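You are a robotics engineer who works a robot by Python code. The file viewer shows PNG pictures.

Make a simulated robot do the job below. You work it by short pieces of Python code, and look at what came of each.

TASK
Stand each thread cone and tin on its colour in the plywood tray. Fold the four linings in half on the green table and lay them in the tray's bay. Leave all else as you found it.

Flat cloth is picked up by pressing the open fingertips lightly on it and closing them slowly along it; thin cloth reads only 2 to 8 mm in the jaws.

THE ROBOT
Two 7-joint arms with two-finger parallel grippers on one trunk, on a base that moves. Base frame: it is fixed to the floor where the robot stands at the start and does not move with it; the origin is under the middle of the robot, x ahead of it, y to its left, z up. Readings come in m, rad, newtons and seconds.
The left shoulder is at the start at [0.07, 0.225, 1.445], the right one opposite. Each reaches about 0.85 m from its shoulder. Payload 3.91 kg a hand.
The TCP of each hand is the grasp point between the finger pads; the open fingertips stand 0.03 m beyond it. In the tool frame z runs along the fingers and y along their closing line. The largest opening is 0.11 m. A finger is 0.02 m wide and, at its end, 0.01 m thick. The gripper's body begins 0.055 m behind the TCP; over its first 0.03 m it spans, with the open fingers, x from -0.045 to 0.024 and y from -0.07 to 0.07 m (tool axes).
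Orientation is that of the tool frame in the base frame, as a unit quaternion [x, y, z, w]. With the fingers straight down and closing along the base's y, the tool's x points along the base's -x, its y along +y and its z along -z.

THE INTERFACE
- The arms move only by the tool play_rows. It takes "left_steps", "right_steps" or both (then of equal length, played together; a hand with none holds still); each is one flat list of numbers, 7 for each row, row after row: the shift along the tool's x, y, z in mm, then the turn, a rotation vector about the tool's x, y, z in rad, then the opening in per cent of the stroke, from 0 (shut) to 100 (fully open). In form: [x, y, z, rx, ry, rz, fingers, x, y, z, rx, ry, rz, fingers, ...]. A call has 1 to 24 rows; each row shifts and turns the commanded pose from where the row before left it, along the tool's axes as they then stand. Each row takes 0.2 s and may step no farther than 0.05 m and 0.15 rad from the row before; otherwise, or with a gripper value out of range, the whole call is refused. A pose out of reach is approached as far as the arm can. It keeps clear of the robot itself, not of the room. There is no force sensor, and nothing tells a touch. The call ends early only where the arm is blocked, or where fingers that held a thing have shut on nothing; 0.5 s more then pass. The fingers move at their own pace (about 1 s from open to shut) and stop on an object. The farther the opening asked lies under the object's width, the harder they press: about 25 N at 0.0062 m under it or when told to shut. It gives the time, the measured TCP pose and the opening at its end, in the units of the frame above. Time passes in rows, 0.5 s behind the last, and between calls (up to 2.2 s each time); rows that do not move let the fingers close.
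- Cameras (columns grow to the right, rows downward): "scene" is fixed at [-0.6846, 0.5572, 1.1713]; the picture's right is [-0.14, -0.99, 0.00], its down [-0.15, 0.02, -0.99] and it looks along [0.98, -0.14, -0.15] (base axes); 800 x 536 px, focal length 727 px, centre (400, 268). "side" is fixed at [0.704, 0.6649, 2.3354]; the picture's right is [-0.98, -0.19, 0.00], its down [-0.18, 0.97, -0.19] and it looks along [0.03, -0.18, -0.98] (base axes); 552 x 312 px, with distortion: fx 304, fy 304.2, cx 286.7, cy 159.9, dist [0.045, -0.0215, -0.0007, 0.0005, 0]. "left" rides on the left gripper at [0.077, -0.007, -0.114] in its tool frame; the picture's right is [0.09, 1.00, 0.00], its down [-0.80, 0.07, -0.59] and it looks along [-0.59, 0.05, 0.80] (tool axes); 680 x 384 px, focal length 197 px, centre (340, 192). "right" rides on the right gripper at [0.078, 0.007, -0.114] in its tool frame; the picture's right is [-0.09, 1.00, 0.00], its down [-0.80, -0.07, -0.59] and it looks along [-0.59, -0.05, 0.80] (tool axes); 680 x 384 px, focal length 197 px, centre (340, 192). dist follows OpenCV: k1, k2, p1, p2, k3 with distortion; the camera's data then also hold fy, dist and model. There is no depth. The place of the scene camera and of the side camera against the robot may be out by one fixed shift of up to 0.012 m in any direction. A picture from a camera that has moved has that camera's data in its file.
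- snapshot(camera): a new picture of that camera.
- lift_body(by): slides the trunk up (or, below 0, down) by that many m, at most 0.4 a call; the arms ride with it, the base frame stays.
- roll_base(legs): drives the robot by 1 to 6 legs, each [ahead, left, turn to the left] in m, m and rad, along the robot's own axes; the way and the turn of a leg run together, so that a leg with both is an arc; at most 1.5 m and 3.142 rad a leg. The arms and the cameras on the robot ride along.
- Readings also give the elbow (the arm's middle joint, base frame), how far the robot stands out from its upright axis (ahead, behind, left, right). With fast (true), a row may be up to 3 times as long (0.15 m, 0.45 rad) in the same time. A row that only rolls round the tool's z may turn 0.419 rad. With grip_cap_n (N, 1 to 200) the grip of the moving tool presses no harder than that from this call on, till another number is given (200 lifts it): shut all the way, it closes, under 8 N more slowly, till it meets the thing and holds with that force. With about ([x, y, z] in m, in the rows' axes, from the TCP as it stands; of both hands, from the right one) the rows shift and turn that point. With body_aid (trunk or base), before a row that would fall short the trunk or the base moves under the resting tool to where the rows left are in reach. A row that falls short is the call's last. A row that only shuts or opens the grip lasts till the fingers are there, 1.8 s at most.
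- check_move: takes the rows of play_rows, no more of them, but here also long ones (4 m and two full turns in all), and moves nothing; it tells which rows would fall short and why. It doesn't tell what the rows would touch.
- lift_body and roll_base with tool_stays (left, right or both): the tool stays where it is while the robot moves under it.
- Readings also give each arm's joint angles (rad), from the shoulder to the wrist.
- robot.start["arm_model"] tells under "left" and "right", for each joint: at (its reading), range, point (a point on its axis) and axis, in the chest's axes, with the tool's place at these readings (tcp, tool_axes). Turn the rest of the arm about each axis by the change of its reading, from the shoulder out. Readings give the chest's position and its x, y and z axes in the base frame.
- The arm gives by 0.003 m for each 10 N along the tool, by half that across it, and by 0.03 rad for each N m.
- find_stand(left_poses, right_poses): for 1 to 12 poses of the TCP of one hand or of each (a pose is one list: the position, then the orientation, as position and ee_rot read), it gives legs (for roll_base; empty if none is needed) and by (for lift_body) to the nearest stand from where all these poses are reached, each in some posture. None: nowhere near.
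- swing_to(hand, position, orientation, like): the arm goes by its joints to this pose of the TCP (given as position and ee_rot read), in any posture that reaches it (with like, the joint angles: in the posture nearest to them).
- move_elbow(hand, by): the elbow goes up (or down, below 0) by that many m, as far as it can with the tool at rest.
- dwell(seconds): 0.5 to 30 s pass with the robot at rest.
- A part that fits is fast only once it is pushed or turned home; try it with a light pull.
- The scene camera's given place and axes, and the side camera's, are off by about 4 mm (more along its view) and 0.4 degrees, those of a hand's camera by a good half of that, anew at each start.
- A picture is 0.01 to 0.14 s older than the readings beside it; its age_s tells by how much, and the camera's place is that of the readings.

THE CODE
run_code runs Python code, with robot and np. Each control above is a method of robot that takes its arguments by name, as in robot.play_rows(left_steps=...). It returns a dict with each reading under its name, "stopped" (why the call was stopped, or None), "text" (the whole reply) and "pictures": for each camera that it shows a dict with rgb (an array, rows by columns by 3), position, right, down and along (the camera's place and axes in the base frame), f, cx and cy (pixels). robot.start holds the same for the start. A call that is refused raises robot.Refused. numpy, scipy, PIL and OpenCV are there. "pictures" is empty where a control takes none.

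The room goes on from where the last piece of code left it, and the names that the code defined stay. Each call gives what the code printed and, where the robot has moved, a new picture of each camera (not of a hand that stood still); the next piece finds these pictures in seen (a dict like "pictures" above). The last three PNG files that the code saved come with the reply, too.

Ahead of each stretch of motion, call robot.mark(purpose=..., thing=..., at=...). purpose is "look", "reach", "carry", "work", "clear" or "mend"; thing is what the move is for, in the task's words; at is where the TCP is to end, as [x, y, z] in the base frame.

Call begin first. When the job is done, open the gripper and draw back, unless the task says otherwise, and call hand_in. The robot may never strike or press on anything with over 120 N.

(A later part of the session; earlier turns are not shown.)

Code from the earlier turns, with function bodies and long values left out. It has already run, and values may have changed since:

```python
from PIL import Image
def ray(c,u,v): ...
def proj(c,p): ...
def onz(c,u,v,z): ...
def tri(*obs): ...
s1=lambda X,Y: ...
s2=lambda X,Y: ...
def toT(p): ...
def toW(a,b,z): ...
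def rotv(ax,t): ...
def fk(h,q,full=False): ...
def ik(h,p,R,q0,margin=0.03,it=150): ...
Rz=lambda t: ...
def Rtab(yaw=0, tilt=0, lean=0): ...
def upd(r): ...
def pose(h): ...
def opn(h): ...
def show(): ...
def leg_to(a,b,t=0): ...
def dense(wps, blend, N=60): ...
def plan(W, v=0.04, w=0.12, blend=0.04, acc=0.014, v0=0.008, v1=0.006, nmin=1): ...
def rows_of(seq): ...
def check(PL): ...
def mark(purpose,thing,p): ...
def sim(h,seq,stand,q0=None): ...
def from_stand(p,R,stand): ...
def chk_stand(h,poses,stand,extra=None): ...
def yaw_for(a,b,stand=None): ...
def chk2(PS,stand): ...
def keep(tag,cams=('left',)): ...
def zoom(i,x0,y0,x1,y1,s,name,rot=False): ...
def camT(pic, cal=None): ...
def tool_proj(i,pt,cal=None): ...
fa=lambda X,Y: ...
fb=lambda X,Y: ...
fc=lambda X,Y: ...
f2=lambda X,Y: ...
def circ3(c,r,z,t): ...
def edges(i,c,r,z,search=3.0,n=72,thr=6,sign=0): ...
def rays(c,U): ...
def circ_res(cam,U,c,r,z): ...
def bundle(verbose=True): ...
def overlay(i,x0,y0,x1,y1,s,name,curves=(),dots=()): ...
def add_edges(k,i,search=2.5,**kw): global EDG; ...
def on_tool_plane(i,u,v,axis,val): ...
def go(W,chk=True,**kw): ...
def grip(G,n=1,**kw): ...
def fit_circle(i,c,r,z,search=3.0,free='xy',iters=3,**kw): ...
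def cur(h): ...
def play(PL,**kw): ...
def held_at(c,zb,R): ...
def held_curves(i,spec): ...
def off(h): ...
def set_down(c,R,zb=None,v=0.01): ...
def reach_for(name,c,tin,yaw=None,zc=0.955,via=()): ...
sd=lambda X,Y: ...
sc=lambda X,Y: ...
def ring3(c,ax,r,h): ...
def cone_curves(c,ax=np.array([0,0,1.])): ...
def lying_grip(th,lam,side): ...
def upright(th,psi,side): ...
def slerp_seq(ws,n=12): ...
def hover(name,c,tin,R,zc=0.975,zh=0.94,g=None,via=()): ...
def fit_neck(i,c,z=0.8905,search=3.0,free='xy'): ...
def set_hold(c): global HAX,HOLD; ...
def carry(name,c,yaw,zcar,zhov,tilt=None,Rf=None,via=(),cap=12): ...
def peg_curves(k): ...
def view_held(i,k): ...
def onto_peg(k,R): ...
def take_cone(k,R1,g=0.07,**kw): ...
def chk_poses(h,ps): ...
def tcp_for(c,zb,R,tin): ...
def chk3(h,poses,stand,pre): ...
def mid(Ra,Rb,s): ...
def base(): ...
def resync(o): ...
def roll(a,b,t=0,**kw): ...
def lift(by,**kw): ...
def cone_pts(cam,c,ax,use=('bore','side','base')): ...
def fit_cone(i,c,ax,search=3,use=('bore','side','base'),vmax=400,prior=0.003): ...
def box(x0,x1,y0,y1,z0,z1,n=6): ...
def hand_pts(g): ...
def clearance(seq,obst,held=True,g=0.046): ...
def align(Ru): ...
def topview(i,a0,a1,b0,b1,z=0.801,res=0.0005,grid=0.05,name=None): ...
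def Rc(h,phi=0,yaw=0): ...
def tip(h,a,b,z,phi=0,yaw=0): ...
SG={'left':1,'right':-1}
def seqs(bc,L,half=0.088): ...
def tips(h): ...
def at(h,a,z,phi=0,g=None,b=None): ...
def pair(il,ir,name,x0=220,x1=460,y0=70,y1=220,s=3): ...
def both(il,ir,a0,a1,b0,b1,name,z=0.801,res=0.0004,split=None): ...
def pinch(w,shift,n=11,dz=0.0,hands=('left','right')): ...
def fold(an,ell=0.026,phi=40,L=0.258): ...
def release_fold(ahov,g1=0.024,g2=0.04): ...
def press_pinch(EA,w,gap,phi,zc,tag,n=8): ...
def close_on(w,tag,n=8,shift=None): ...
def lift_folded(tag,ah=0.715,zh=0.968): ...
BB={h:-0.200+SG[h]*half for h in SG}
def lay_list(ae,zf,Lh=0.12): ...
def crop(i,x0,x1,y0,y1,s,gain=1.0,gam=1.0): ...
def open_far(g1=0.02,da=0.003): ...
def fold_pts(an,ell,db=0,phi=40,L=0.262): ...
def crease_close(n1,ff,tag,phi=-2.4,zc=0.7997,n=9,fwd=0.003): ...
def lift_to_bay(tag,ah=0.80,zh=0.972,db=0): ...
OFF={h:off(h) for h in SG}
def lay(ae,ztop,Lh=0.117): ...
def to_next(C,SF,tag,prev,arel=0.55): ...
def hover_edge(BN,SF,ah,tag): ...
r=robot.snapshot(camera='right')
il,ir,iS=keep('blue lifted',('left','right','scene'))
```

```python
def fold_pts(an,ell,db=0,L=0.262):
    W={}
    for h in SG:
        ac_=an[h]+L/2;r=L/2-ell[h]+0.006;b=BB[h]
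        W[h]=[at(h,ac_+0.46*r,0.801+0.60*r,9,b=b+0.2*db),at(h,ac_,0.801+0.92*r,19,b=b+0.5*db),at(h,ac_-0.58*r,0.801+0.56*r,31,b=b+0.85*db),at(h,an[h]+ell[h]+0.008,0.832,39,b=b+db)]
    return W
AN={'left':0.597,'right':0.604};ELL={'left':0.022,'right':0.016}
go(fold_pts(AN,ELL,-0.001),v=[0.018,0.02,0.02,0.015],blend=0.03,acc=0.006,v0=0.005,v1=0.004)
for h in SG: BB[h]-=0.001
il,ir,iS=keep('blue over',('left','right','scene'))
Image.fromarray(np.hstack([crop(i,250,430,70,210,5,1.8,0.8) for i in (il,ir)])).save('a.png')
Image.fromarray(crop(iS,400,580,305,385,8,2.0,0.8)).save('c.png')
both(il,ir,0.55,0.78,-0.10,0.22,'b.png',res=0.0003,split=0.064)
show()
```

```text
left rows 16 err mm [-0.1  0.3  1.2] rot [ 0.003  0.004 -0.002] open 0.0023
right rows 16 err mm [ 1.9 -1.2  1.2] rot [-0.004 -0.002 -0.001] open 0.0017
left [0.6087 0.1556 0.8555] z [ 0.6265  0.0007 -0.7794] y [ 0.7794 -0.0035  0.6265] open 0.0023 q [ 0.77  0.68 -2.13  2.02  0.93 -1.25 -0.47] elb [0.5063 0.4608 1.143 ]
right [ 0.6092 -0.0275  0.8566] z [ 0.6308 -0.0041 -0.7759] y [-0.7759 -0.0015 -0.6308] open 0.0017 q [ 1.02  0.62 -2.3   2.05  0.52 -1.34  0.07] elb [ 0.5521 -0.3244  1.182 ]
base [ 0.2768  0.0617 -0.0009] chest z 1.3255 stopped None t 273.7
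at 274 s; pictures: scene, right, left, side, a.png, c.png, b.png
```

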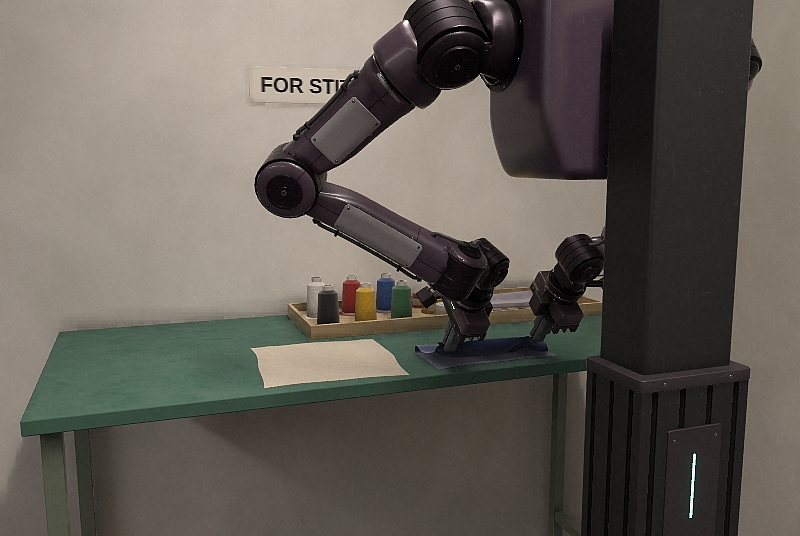

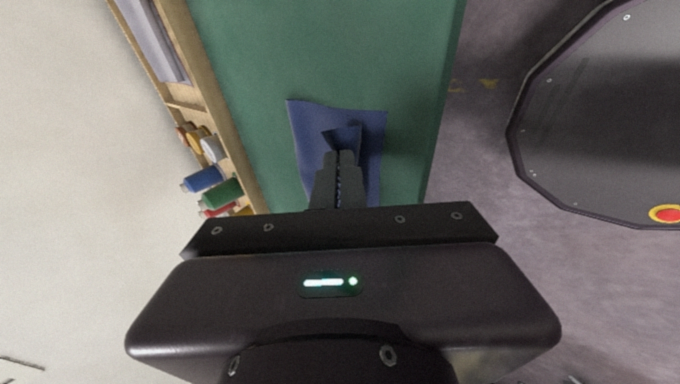

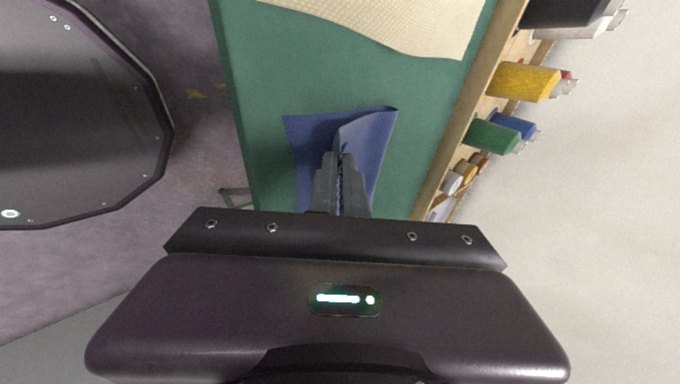

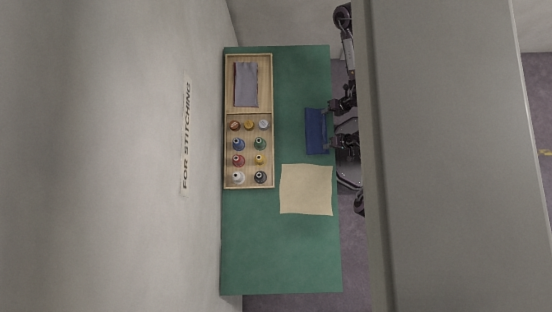

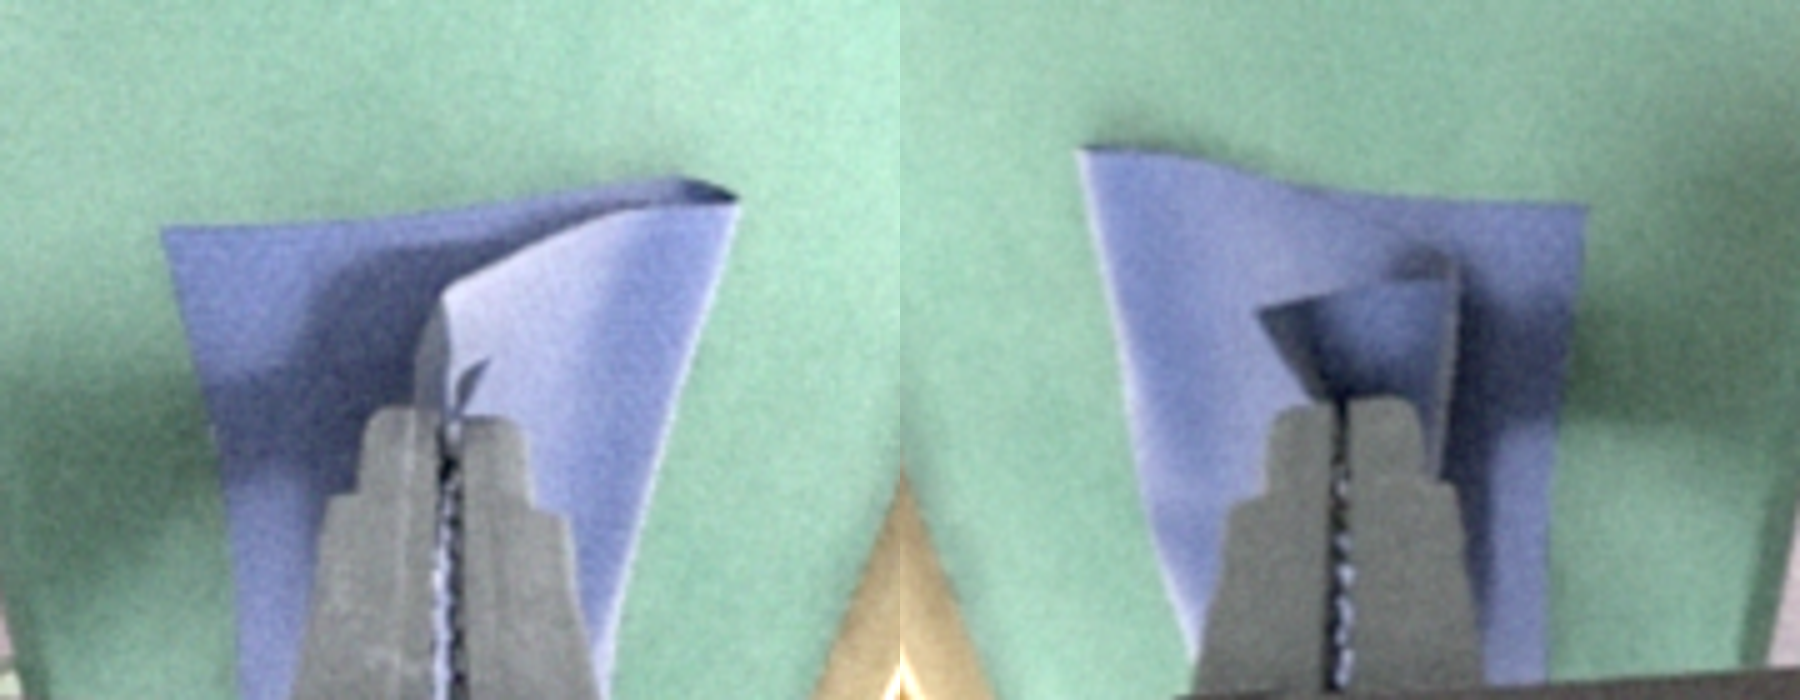

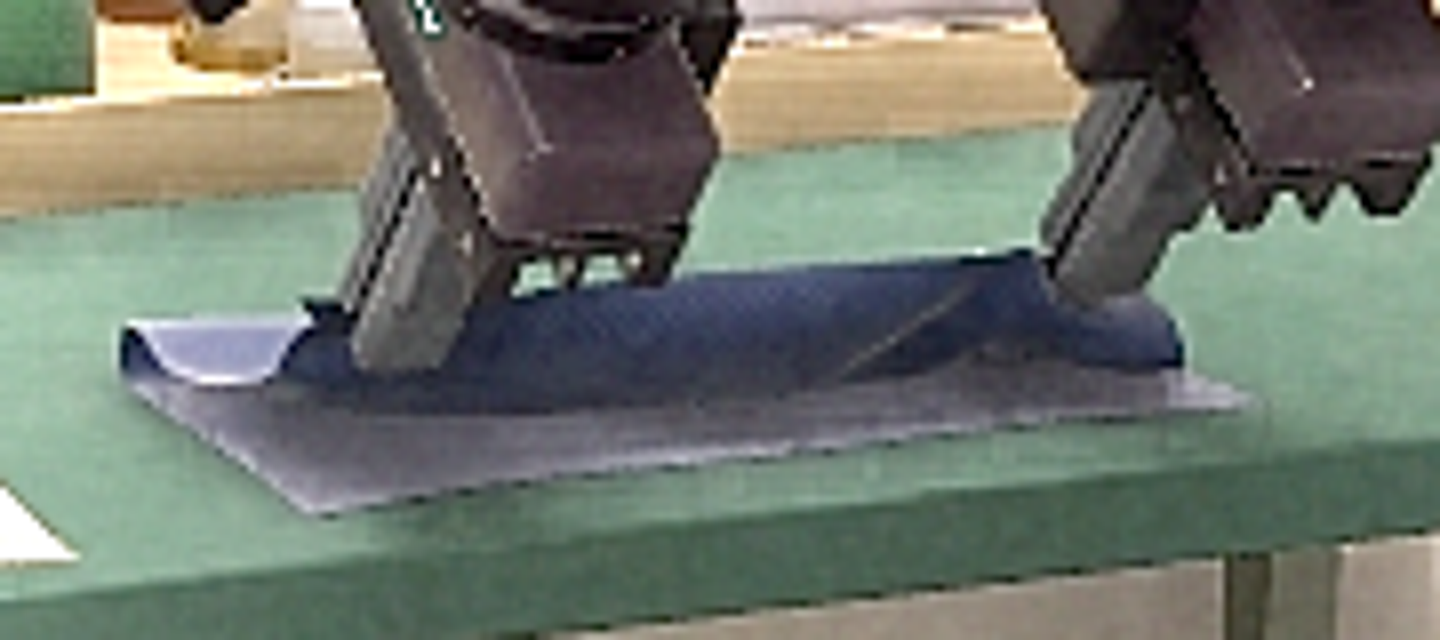

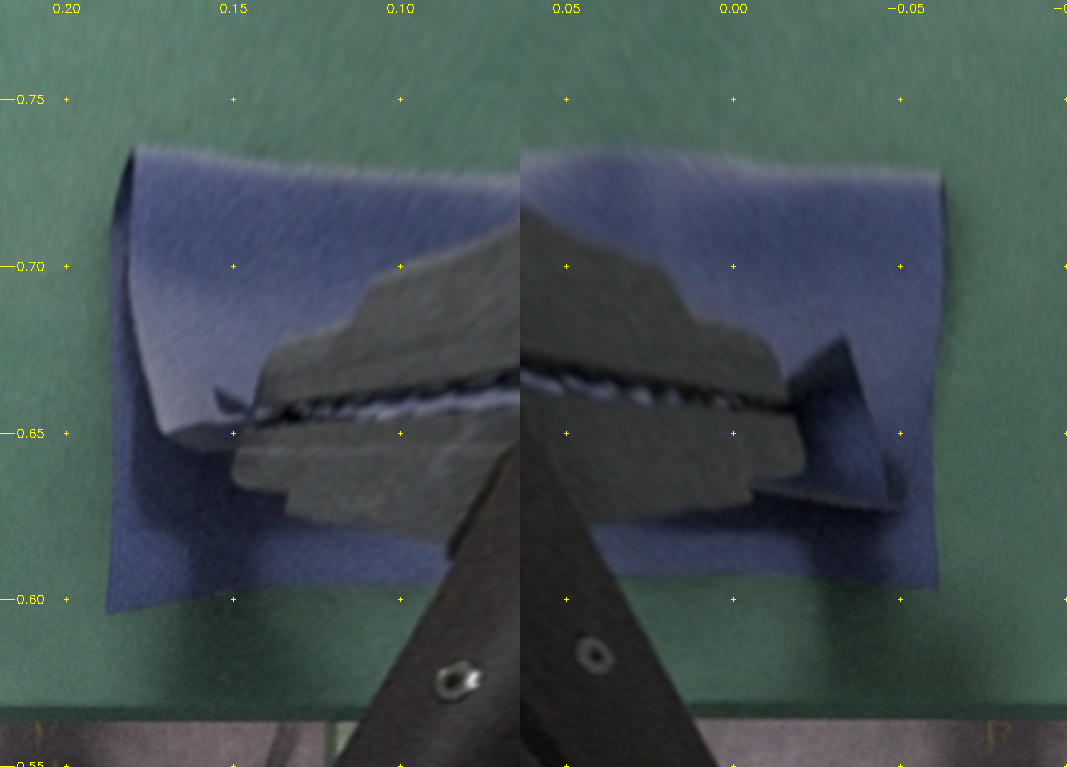

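```python
go({'left':[at('left',0.617,0.818,40)],'right':[at('right',0.604,0.819,40,b=BB['right']-0.003)]},v=0.009,acc=0.004,v0=0.004,v1=0.003)
il,ir,iS=keep('blue down',('left','right','scene'))
Image.fromarray(np.hstack([crop(i,250,430,70,210,5,1.8,0.8) for i in (il,ir)])).save('a.png')
Image.fromarray(crop(iS,400,580,305,385,8,2.0,0.8)).save('c.png')
both(il,ir,0.55,0.78,-0.10,0.22,'b.png',res=0.0003,split=0.064)
```

```text
left rows 4 err mm [ 0.  -0.   1.5] rot [-0.001 -0.    -0.006] open 0.0023
right rows 4 err mm [ 2.6 -0.5  0.9] rot [ 0.001 -0.002  0.001] open 0.0017
at 275 s; pictures: scene, right, left, side, a.png, c.png, b.png
```

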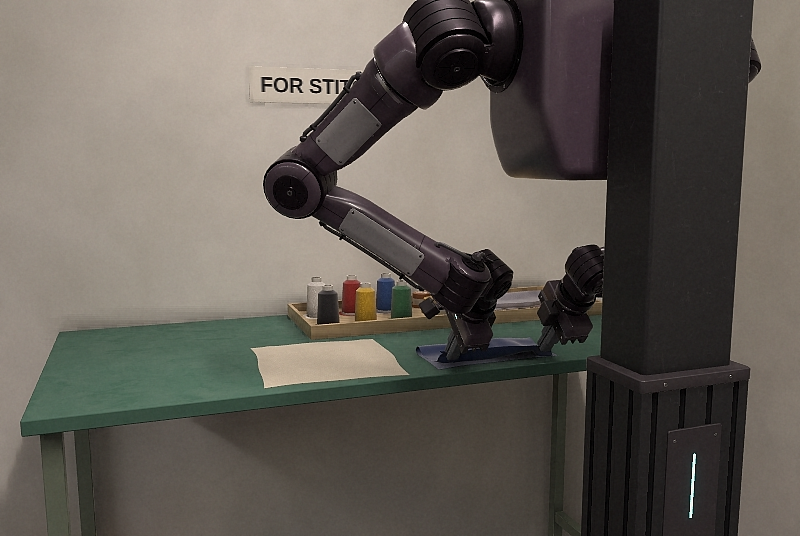

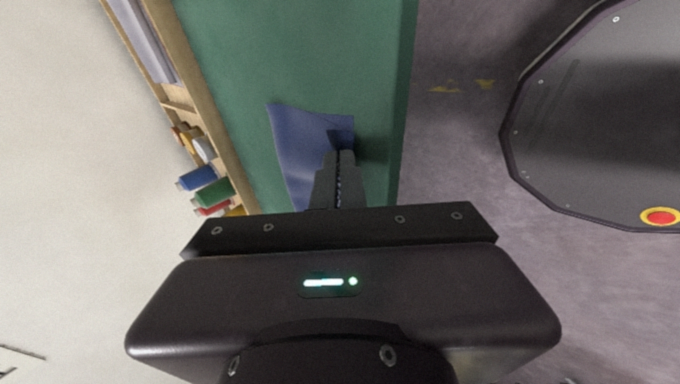

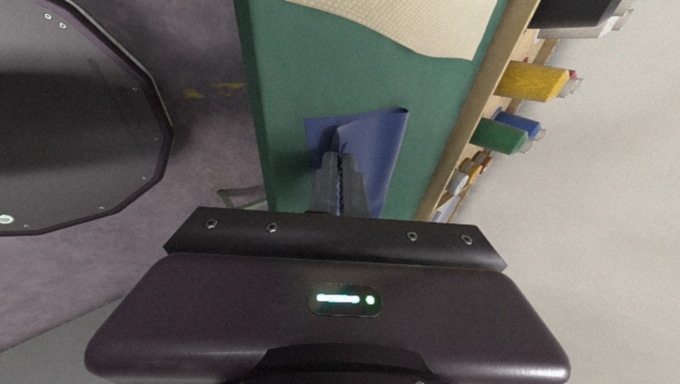

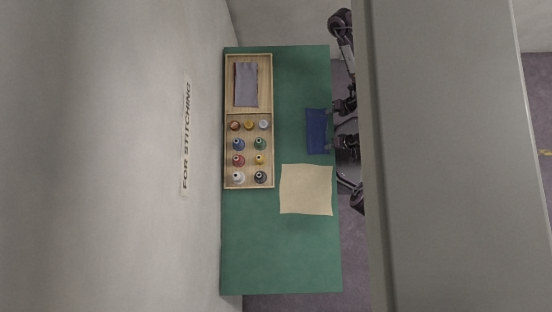

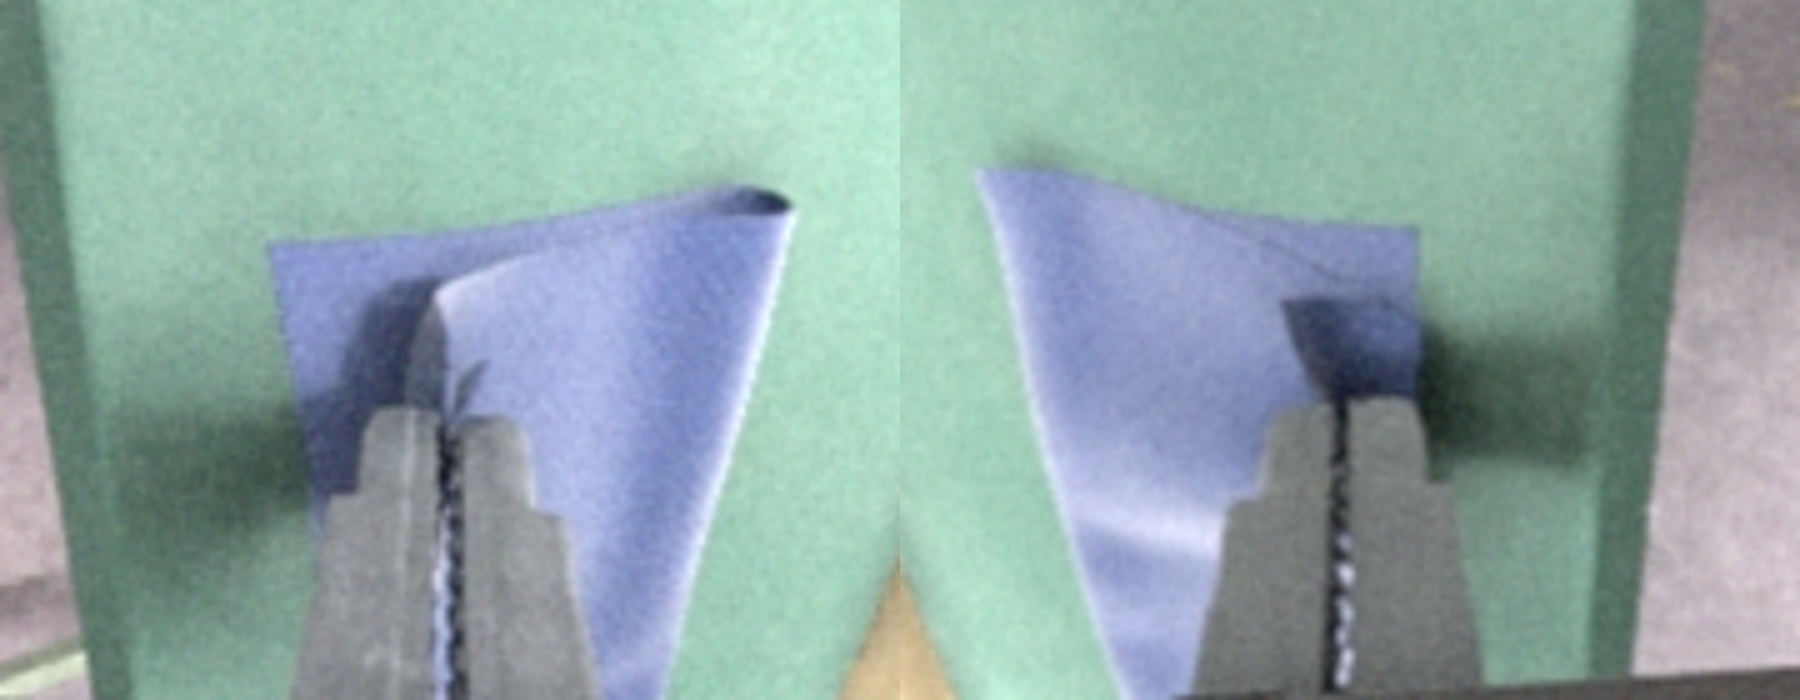

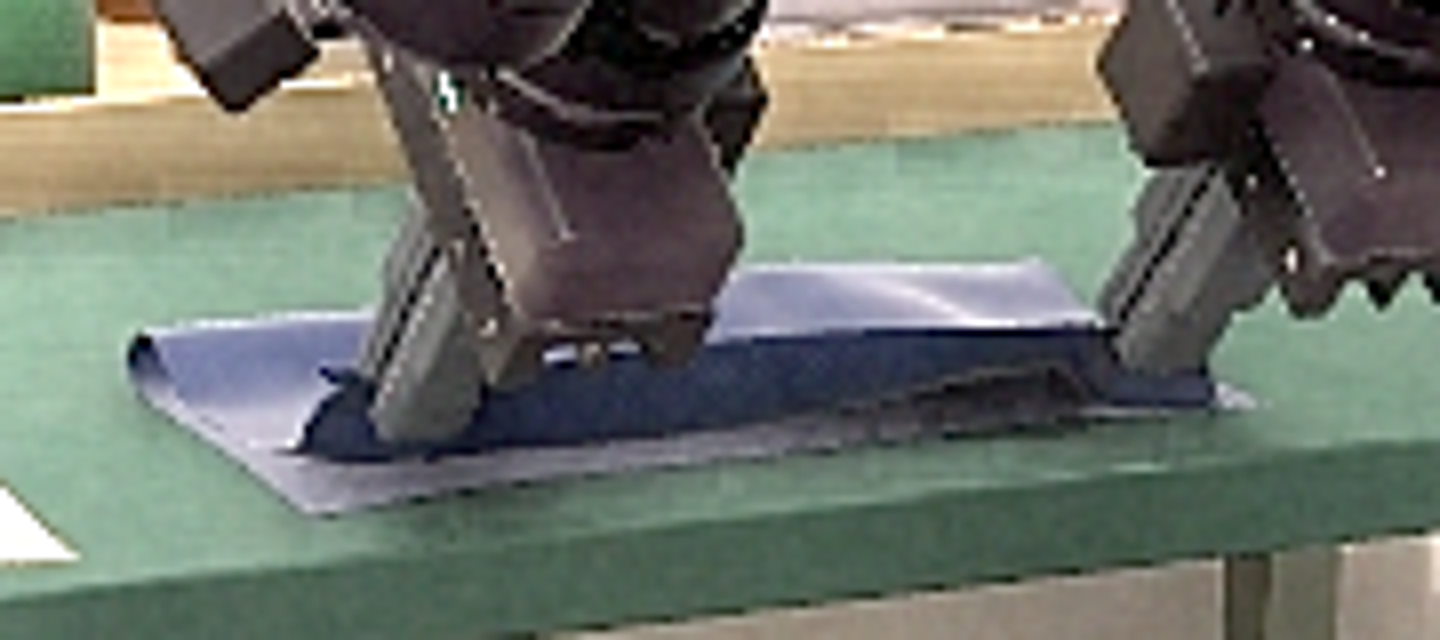

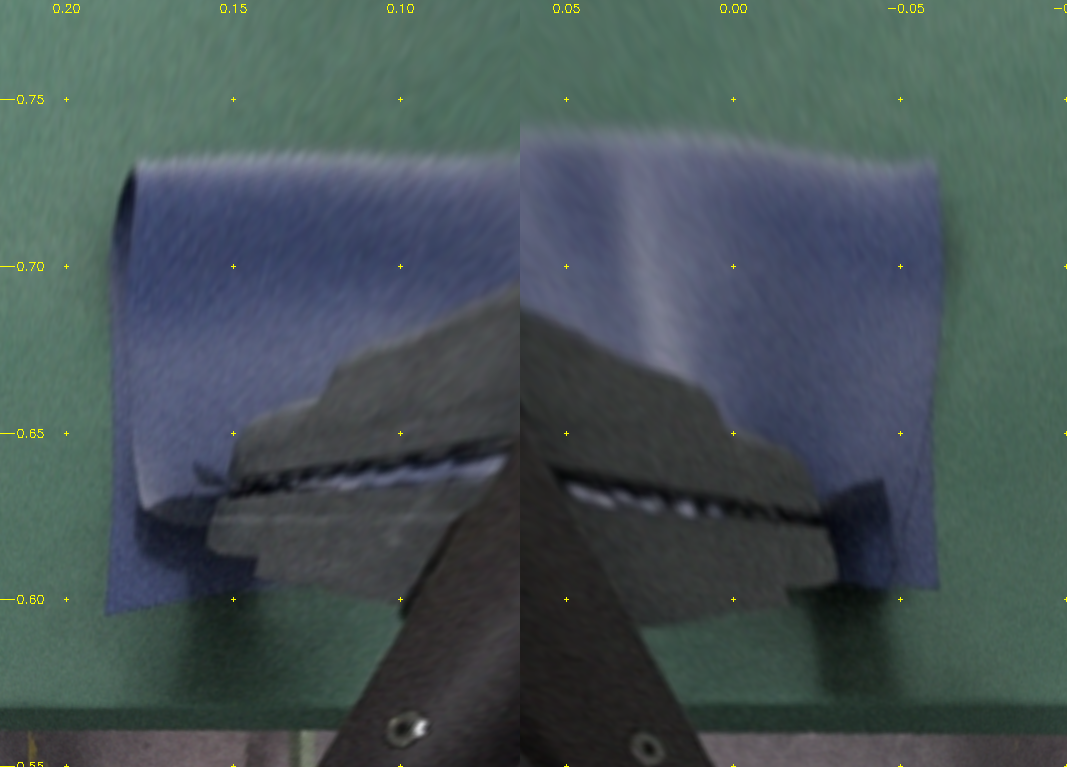

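```python
def release_brush(A1,db={'left':0.004,'right':-0.006},g=0.02):
    PL={};W={}
    for h in SG:
        p,R,_=cur(h);PL[h]=[(p,R,0),(p,R,g),(p+[0,0,.001],R,g)];a0=tips(h)[0];b=tips(h)[1]
        W[h]=[PL[h][-1],at(h,(a0+A1[h])/2,0.818,34,g,b=b+db[h]/2),at(h,A1[h],0.8155,28,g,b=b+db[h])]
    P2=plan(W,v=0.012,blend=0.01,acc=0.005,v0=0.004,v1=0.004,w=0.14)
    PL={h:PL[h]+P2[h][1:] for h in SG};t=check(PL);print(t);assert t.startswith('every');play(PL)
mark('work','blue lining',tip('left',0.585,BB['left'],0.816,28)[0])
release_brush({'left':0.585,'right':0.572})
il,ir,iS=keep('blue brushed',('left','right','scene'))
Image.fromarray(np.hstack([crop(i,250,430,70,210,5,1.8,0.8) for i in (il,ir)])).save('a.png')
Image.fromarray(crop(iS,400,580,305,385,8,2.0,0.8)).save('c.png')
both(il,ir,0.55,0.78,-0.10,0.22,'b.png',res=0.0003,split=0.064)
```

```text
every row is in reach
left rows 9 err mm [-0.2  0.   0.9] rot [0.004 0.001 0.001] open 0.0203
right rows 9 err mm [ 2.3 -0.8  0.3] rot [-0.003 -0.002 -0.002] open 0.0198
at 282 s; pictures: scene, right, left, side, a.png, c.png, b.png
```

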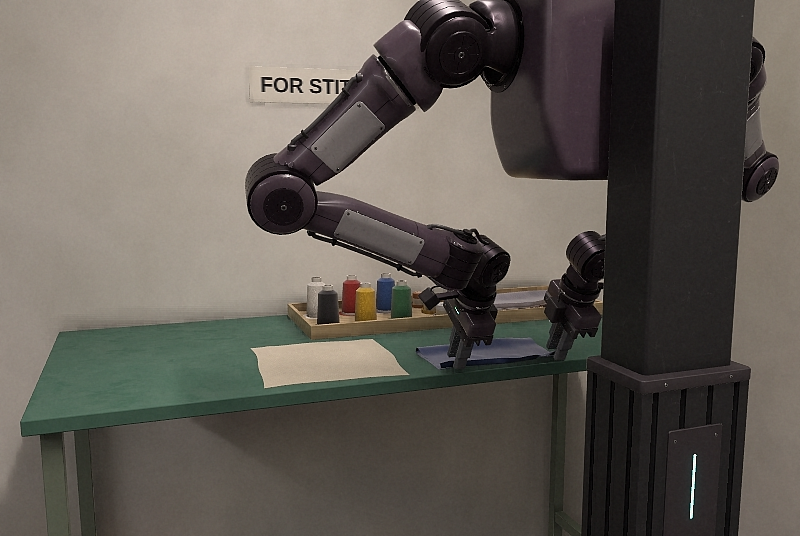

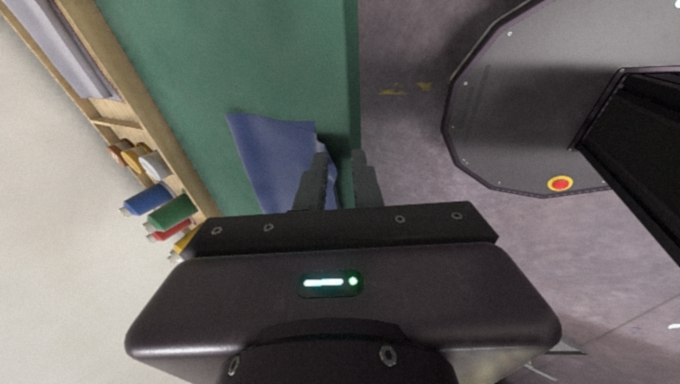

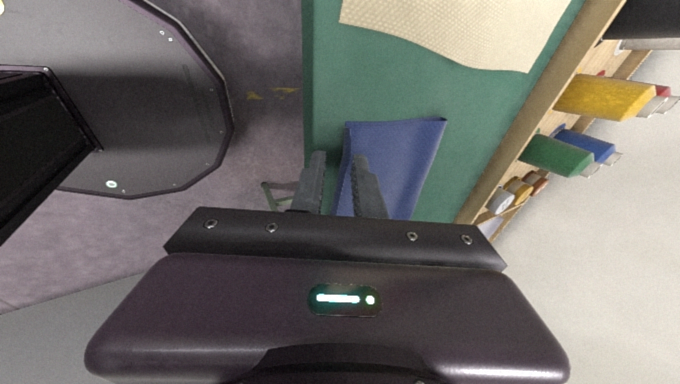

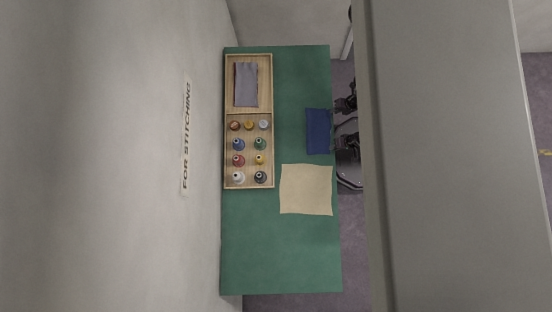

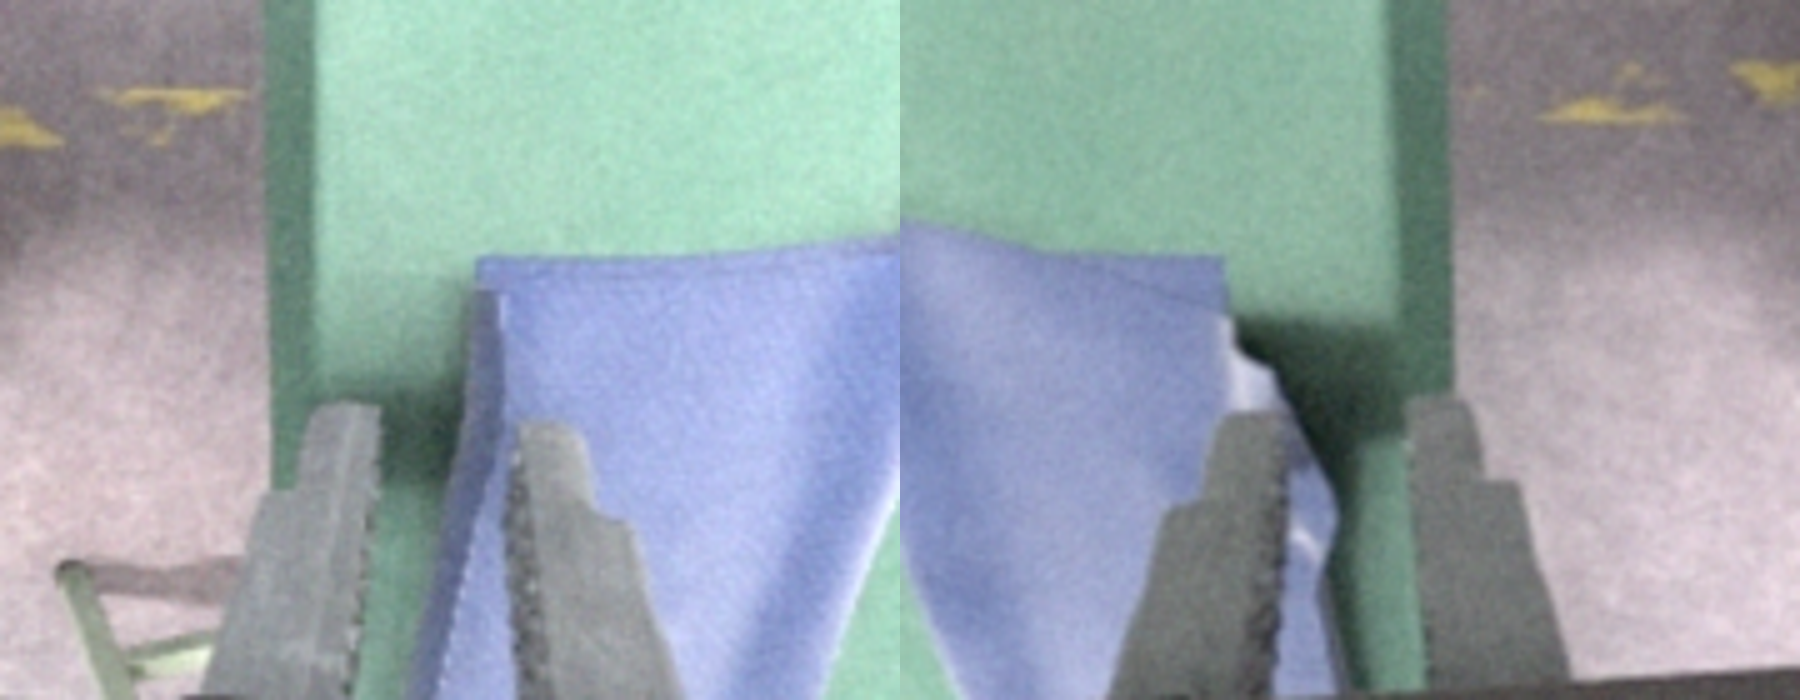

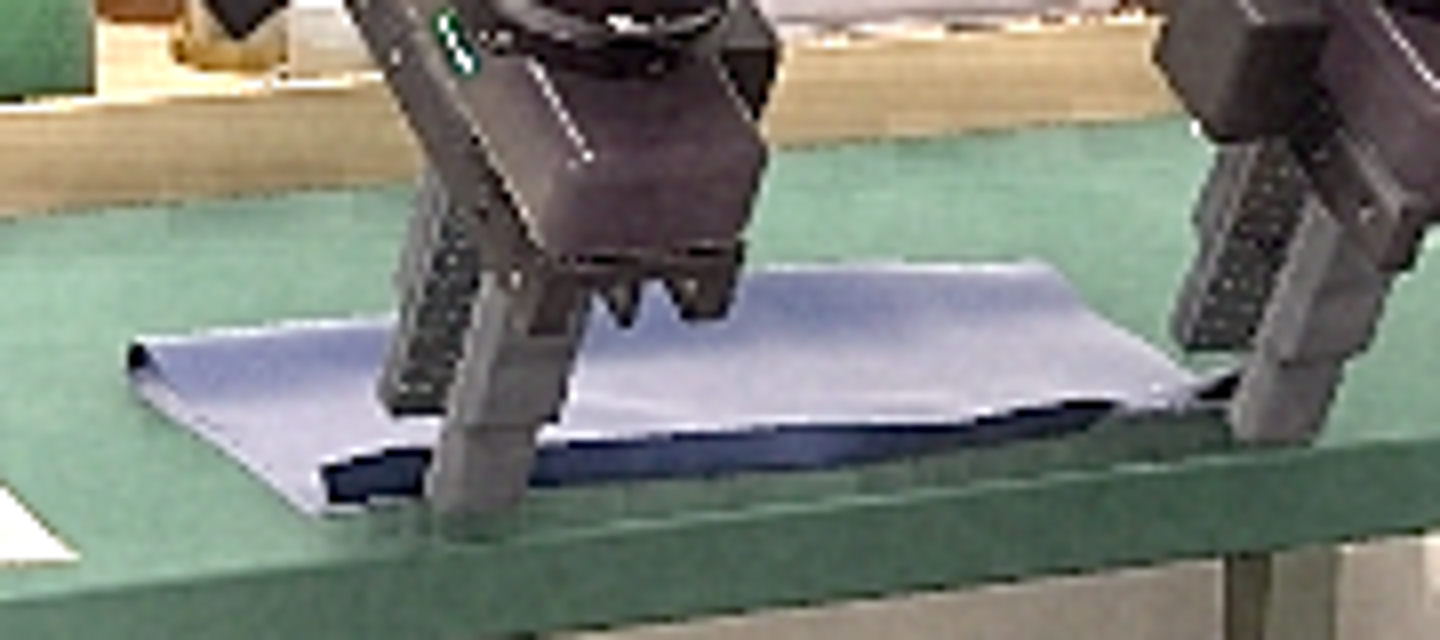

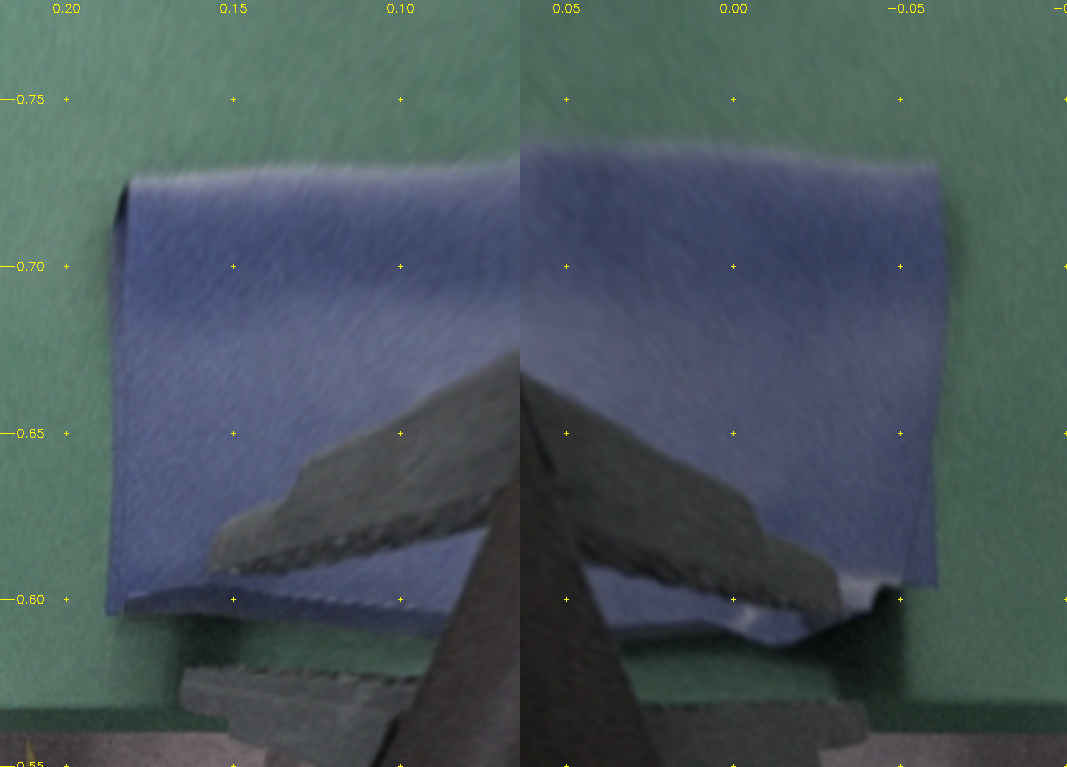

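```python
def to_crease(AH,G2,tag):
    mark('reach',tag,tip('left',AH['left'],BB['left'],0.801,-0.5)[0])
    W={h:[at(h,tips(h)[0]+0.002,0.856,24,0.026,b=tips(h)[1]),at(h,0.65,0.866,12,0.036),at(h,AH[h],0.860,2,G2[h]),at(h,AH[h],0.840,-0.5,G2[h])] for h in SG}
    go(W,v=[0.02,0.028,0.028,0.016],blend=0.025,acc=0.008,v0=0.005,v1=0.003)
    OFF.update({h:off(h) for h in SG});show()
    return keep(tag,('left','right','scene'))
BB.update(left=0.153,right=-0.028)
il,ir,iS=to_crease({'left':0.712,'right':0.713},{'left':0.042,'right':0.054},'folded blue lining')
both(il,ir,0.55,0.78,-0.10,0.22,'b.png',res=0.0003,split=0.064)
Image.fromarray(crop(iS,400,580,305,385,8,2.0,0.8)).save('c.png')
```

```text
left rows 11 err mm [-0.9  0.2  1.4] rot [-0.003 -0.001 -0.002] open 0.0422
right rows 11 err mm [ 1.3 -0.7  0.6] rot [-0.002 -0.003 -0.002] open 0.0528
left [0.712  0.1535 0.8704] z [-0.0075 -0.0035 -1.    ] y [ 1.     -0.0022 -0.0075] open 0.0422 q [ 0.03 -0.04 -0.29  1.68 -0.18 -1.73 -1.1 ] elb [0.3717 0.2678 1.027 ]
right [ 0.7128 -0.0275  0.8707] z [-0.0059 -0.0022 -1.    ] y [-1.      0.0022  0.0059] open 0.0528 q [ 0.04 -0.06 -0.26  1.67 -0.3  -1.73 -1.  ] elb [ 0.3728 -0.1406  1.027 ]
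base [ 0.2771  0.062  -0.0009] chest z 1.3251 stopped None t 284.9
at 285 s; pictures: scene, right, left, side, b.png, c.png
```

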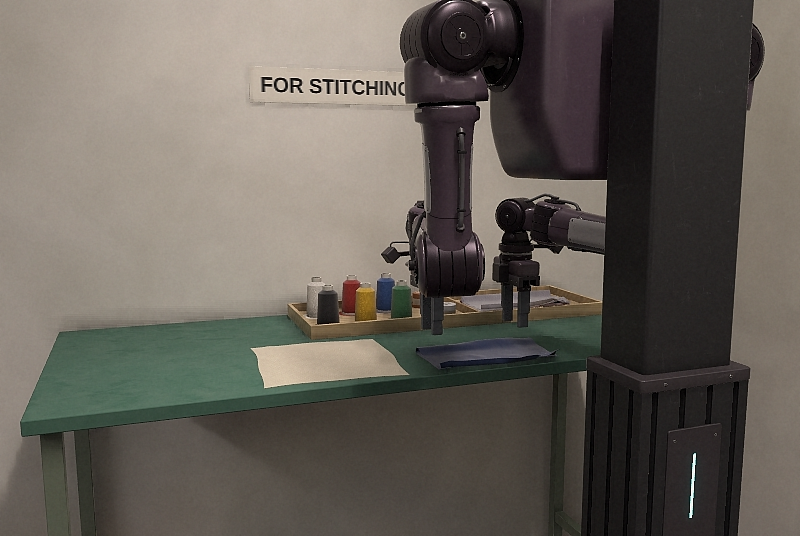

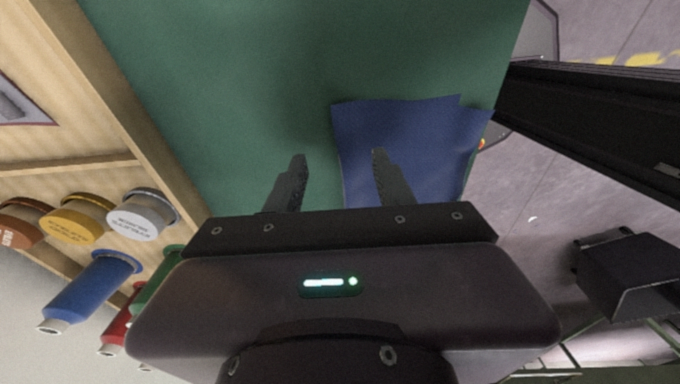

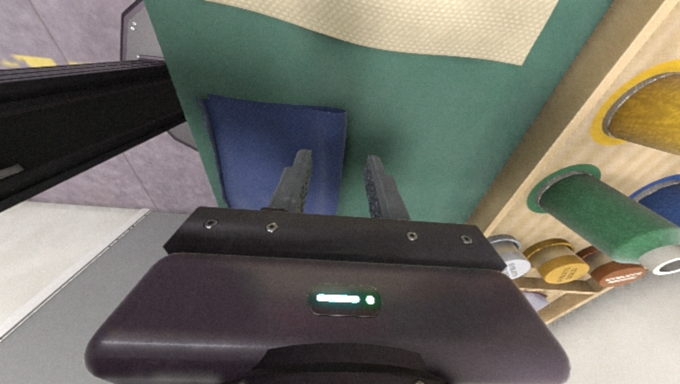

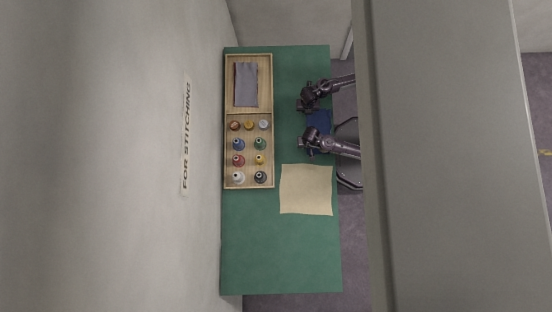

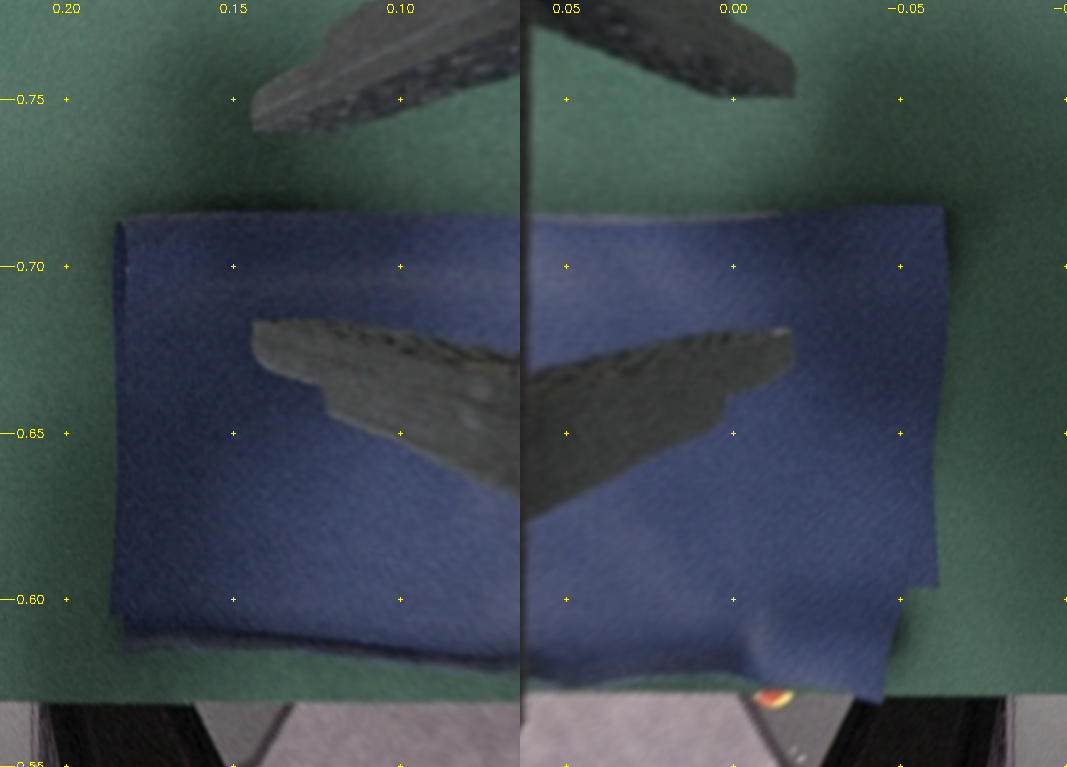

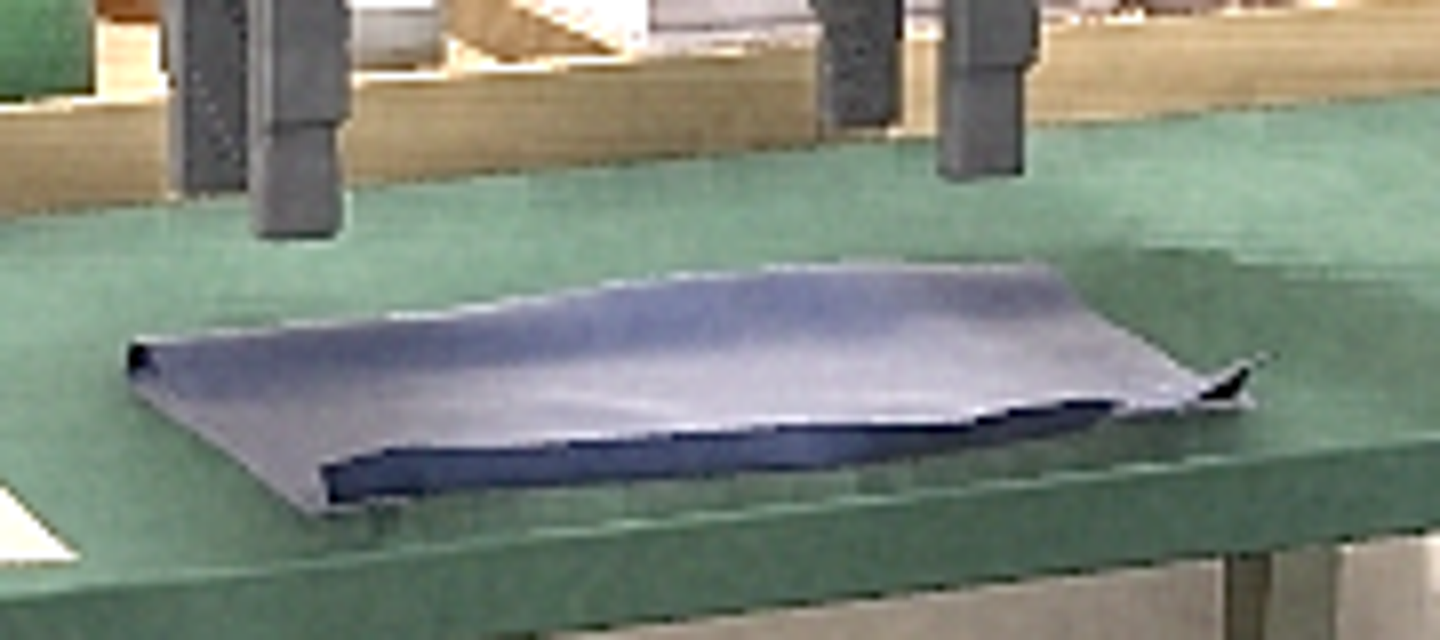

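```python
def slide(N0,N1,FF,tag,n=6):
    mark('work',tag,tip('left',(N1['left']+FF['left'])/2,BB['left'],0.801,-0.5)[0])
    W={h:[at(h,(N0[h]+FF[h])/2,0.816,-0.6,FF[h]-N0[h]),at(h,(N0[h]+FF[h])/2,0.8004,-0.6,FF[h]-N0[h])] for h in SG}
    PL=plan({h:[cur(h)]+W[h] for h in SG},v=[0.014,0.007],v1=0.002,acc=0.005,blend=0.006)
    for h in SG:
        PL[h].append(PL[h][-1])
        for s in list(np.linspace(0,1,n+1)[1:])+[1]:
            d=(N1[h]-N0[h])*s
            if N1[h]-N0[h]<0.012: PL[h].append(at(h,(N0[h]+FF[h])/2+d,0.8004,-0.6,FF[h]-N0[h]))
            else: PL[h].append(at(h,(N0[h]+d+FF[h])/2,0.8004,-0.6,FF[h]-N0[h]-d))
    t=check(PL);assert t.startswith('every'),t
    play(PL)
    for h in SG: print(h,'slid',tips(h),np.round((off(h)-OFF[h])*1000,1),opn(h))
    return keep(tag+' slid',('left','right','scene'))
N0={'left':0.689,'right':0.678};N1={'left':0.692,'right':0.699};FF={'left':0.727,'right':0.737}
il,ir,iS=slide(N0,N1,FF,'folded blue lining')
both(il,ir,0.55,0.78,-0.10,0.22,'b.png',res=0.0003,split=0.064)
Image.fromarray(crop(iS,400,580,305,385,8,2.0,0.8)).save('c.png')
```

```text
left rows 13 err mm [-1.  -0.2  2.5] rot [-0.     0.002 -0.002] open 0.0395
right rows 13 err mm [ 0.4 -0.7  1.7] rot [ 0.001  0.001 -0.001] open 0.0384
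left slid [0.7107 0.1526 0.8015] [-0.2 -0.4  1.1] 0.0395
right slid [ 0.717  -0.0279  0.8015] [-0.9  0.   1.1] 0.0384
at 288 s; pictures: scene, right, left, side, b.png, c.png
```

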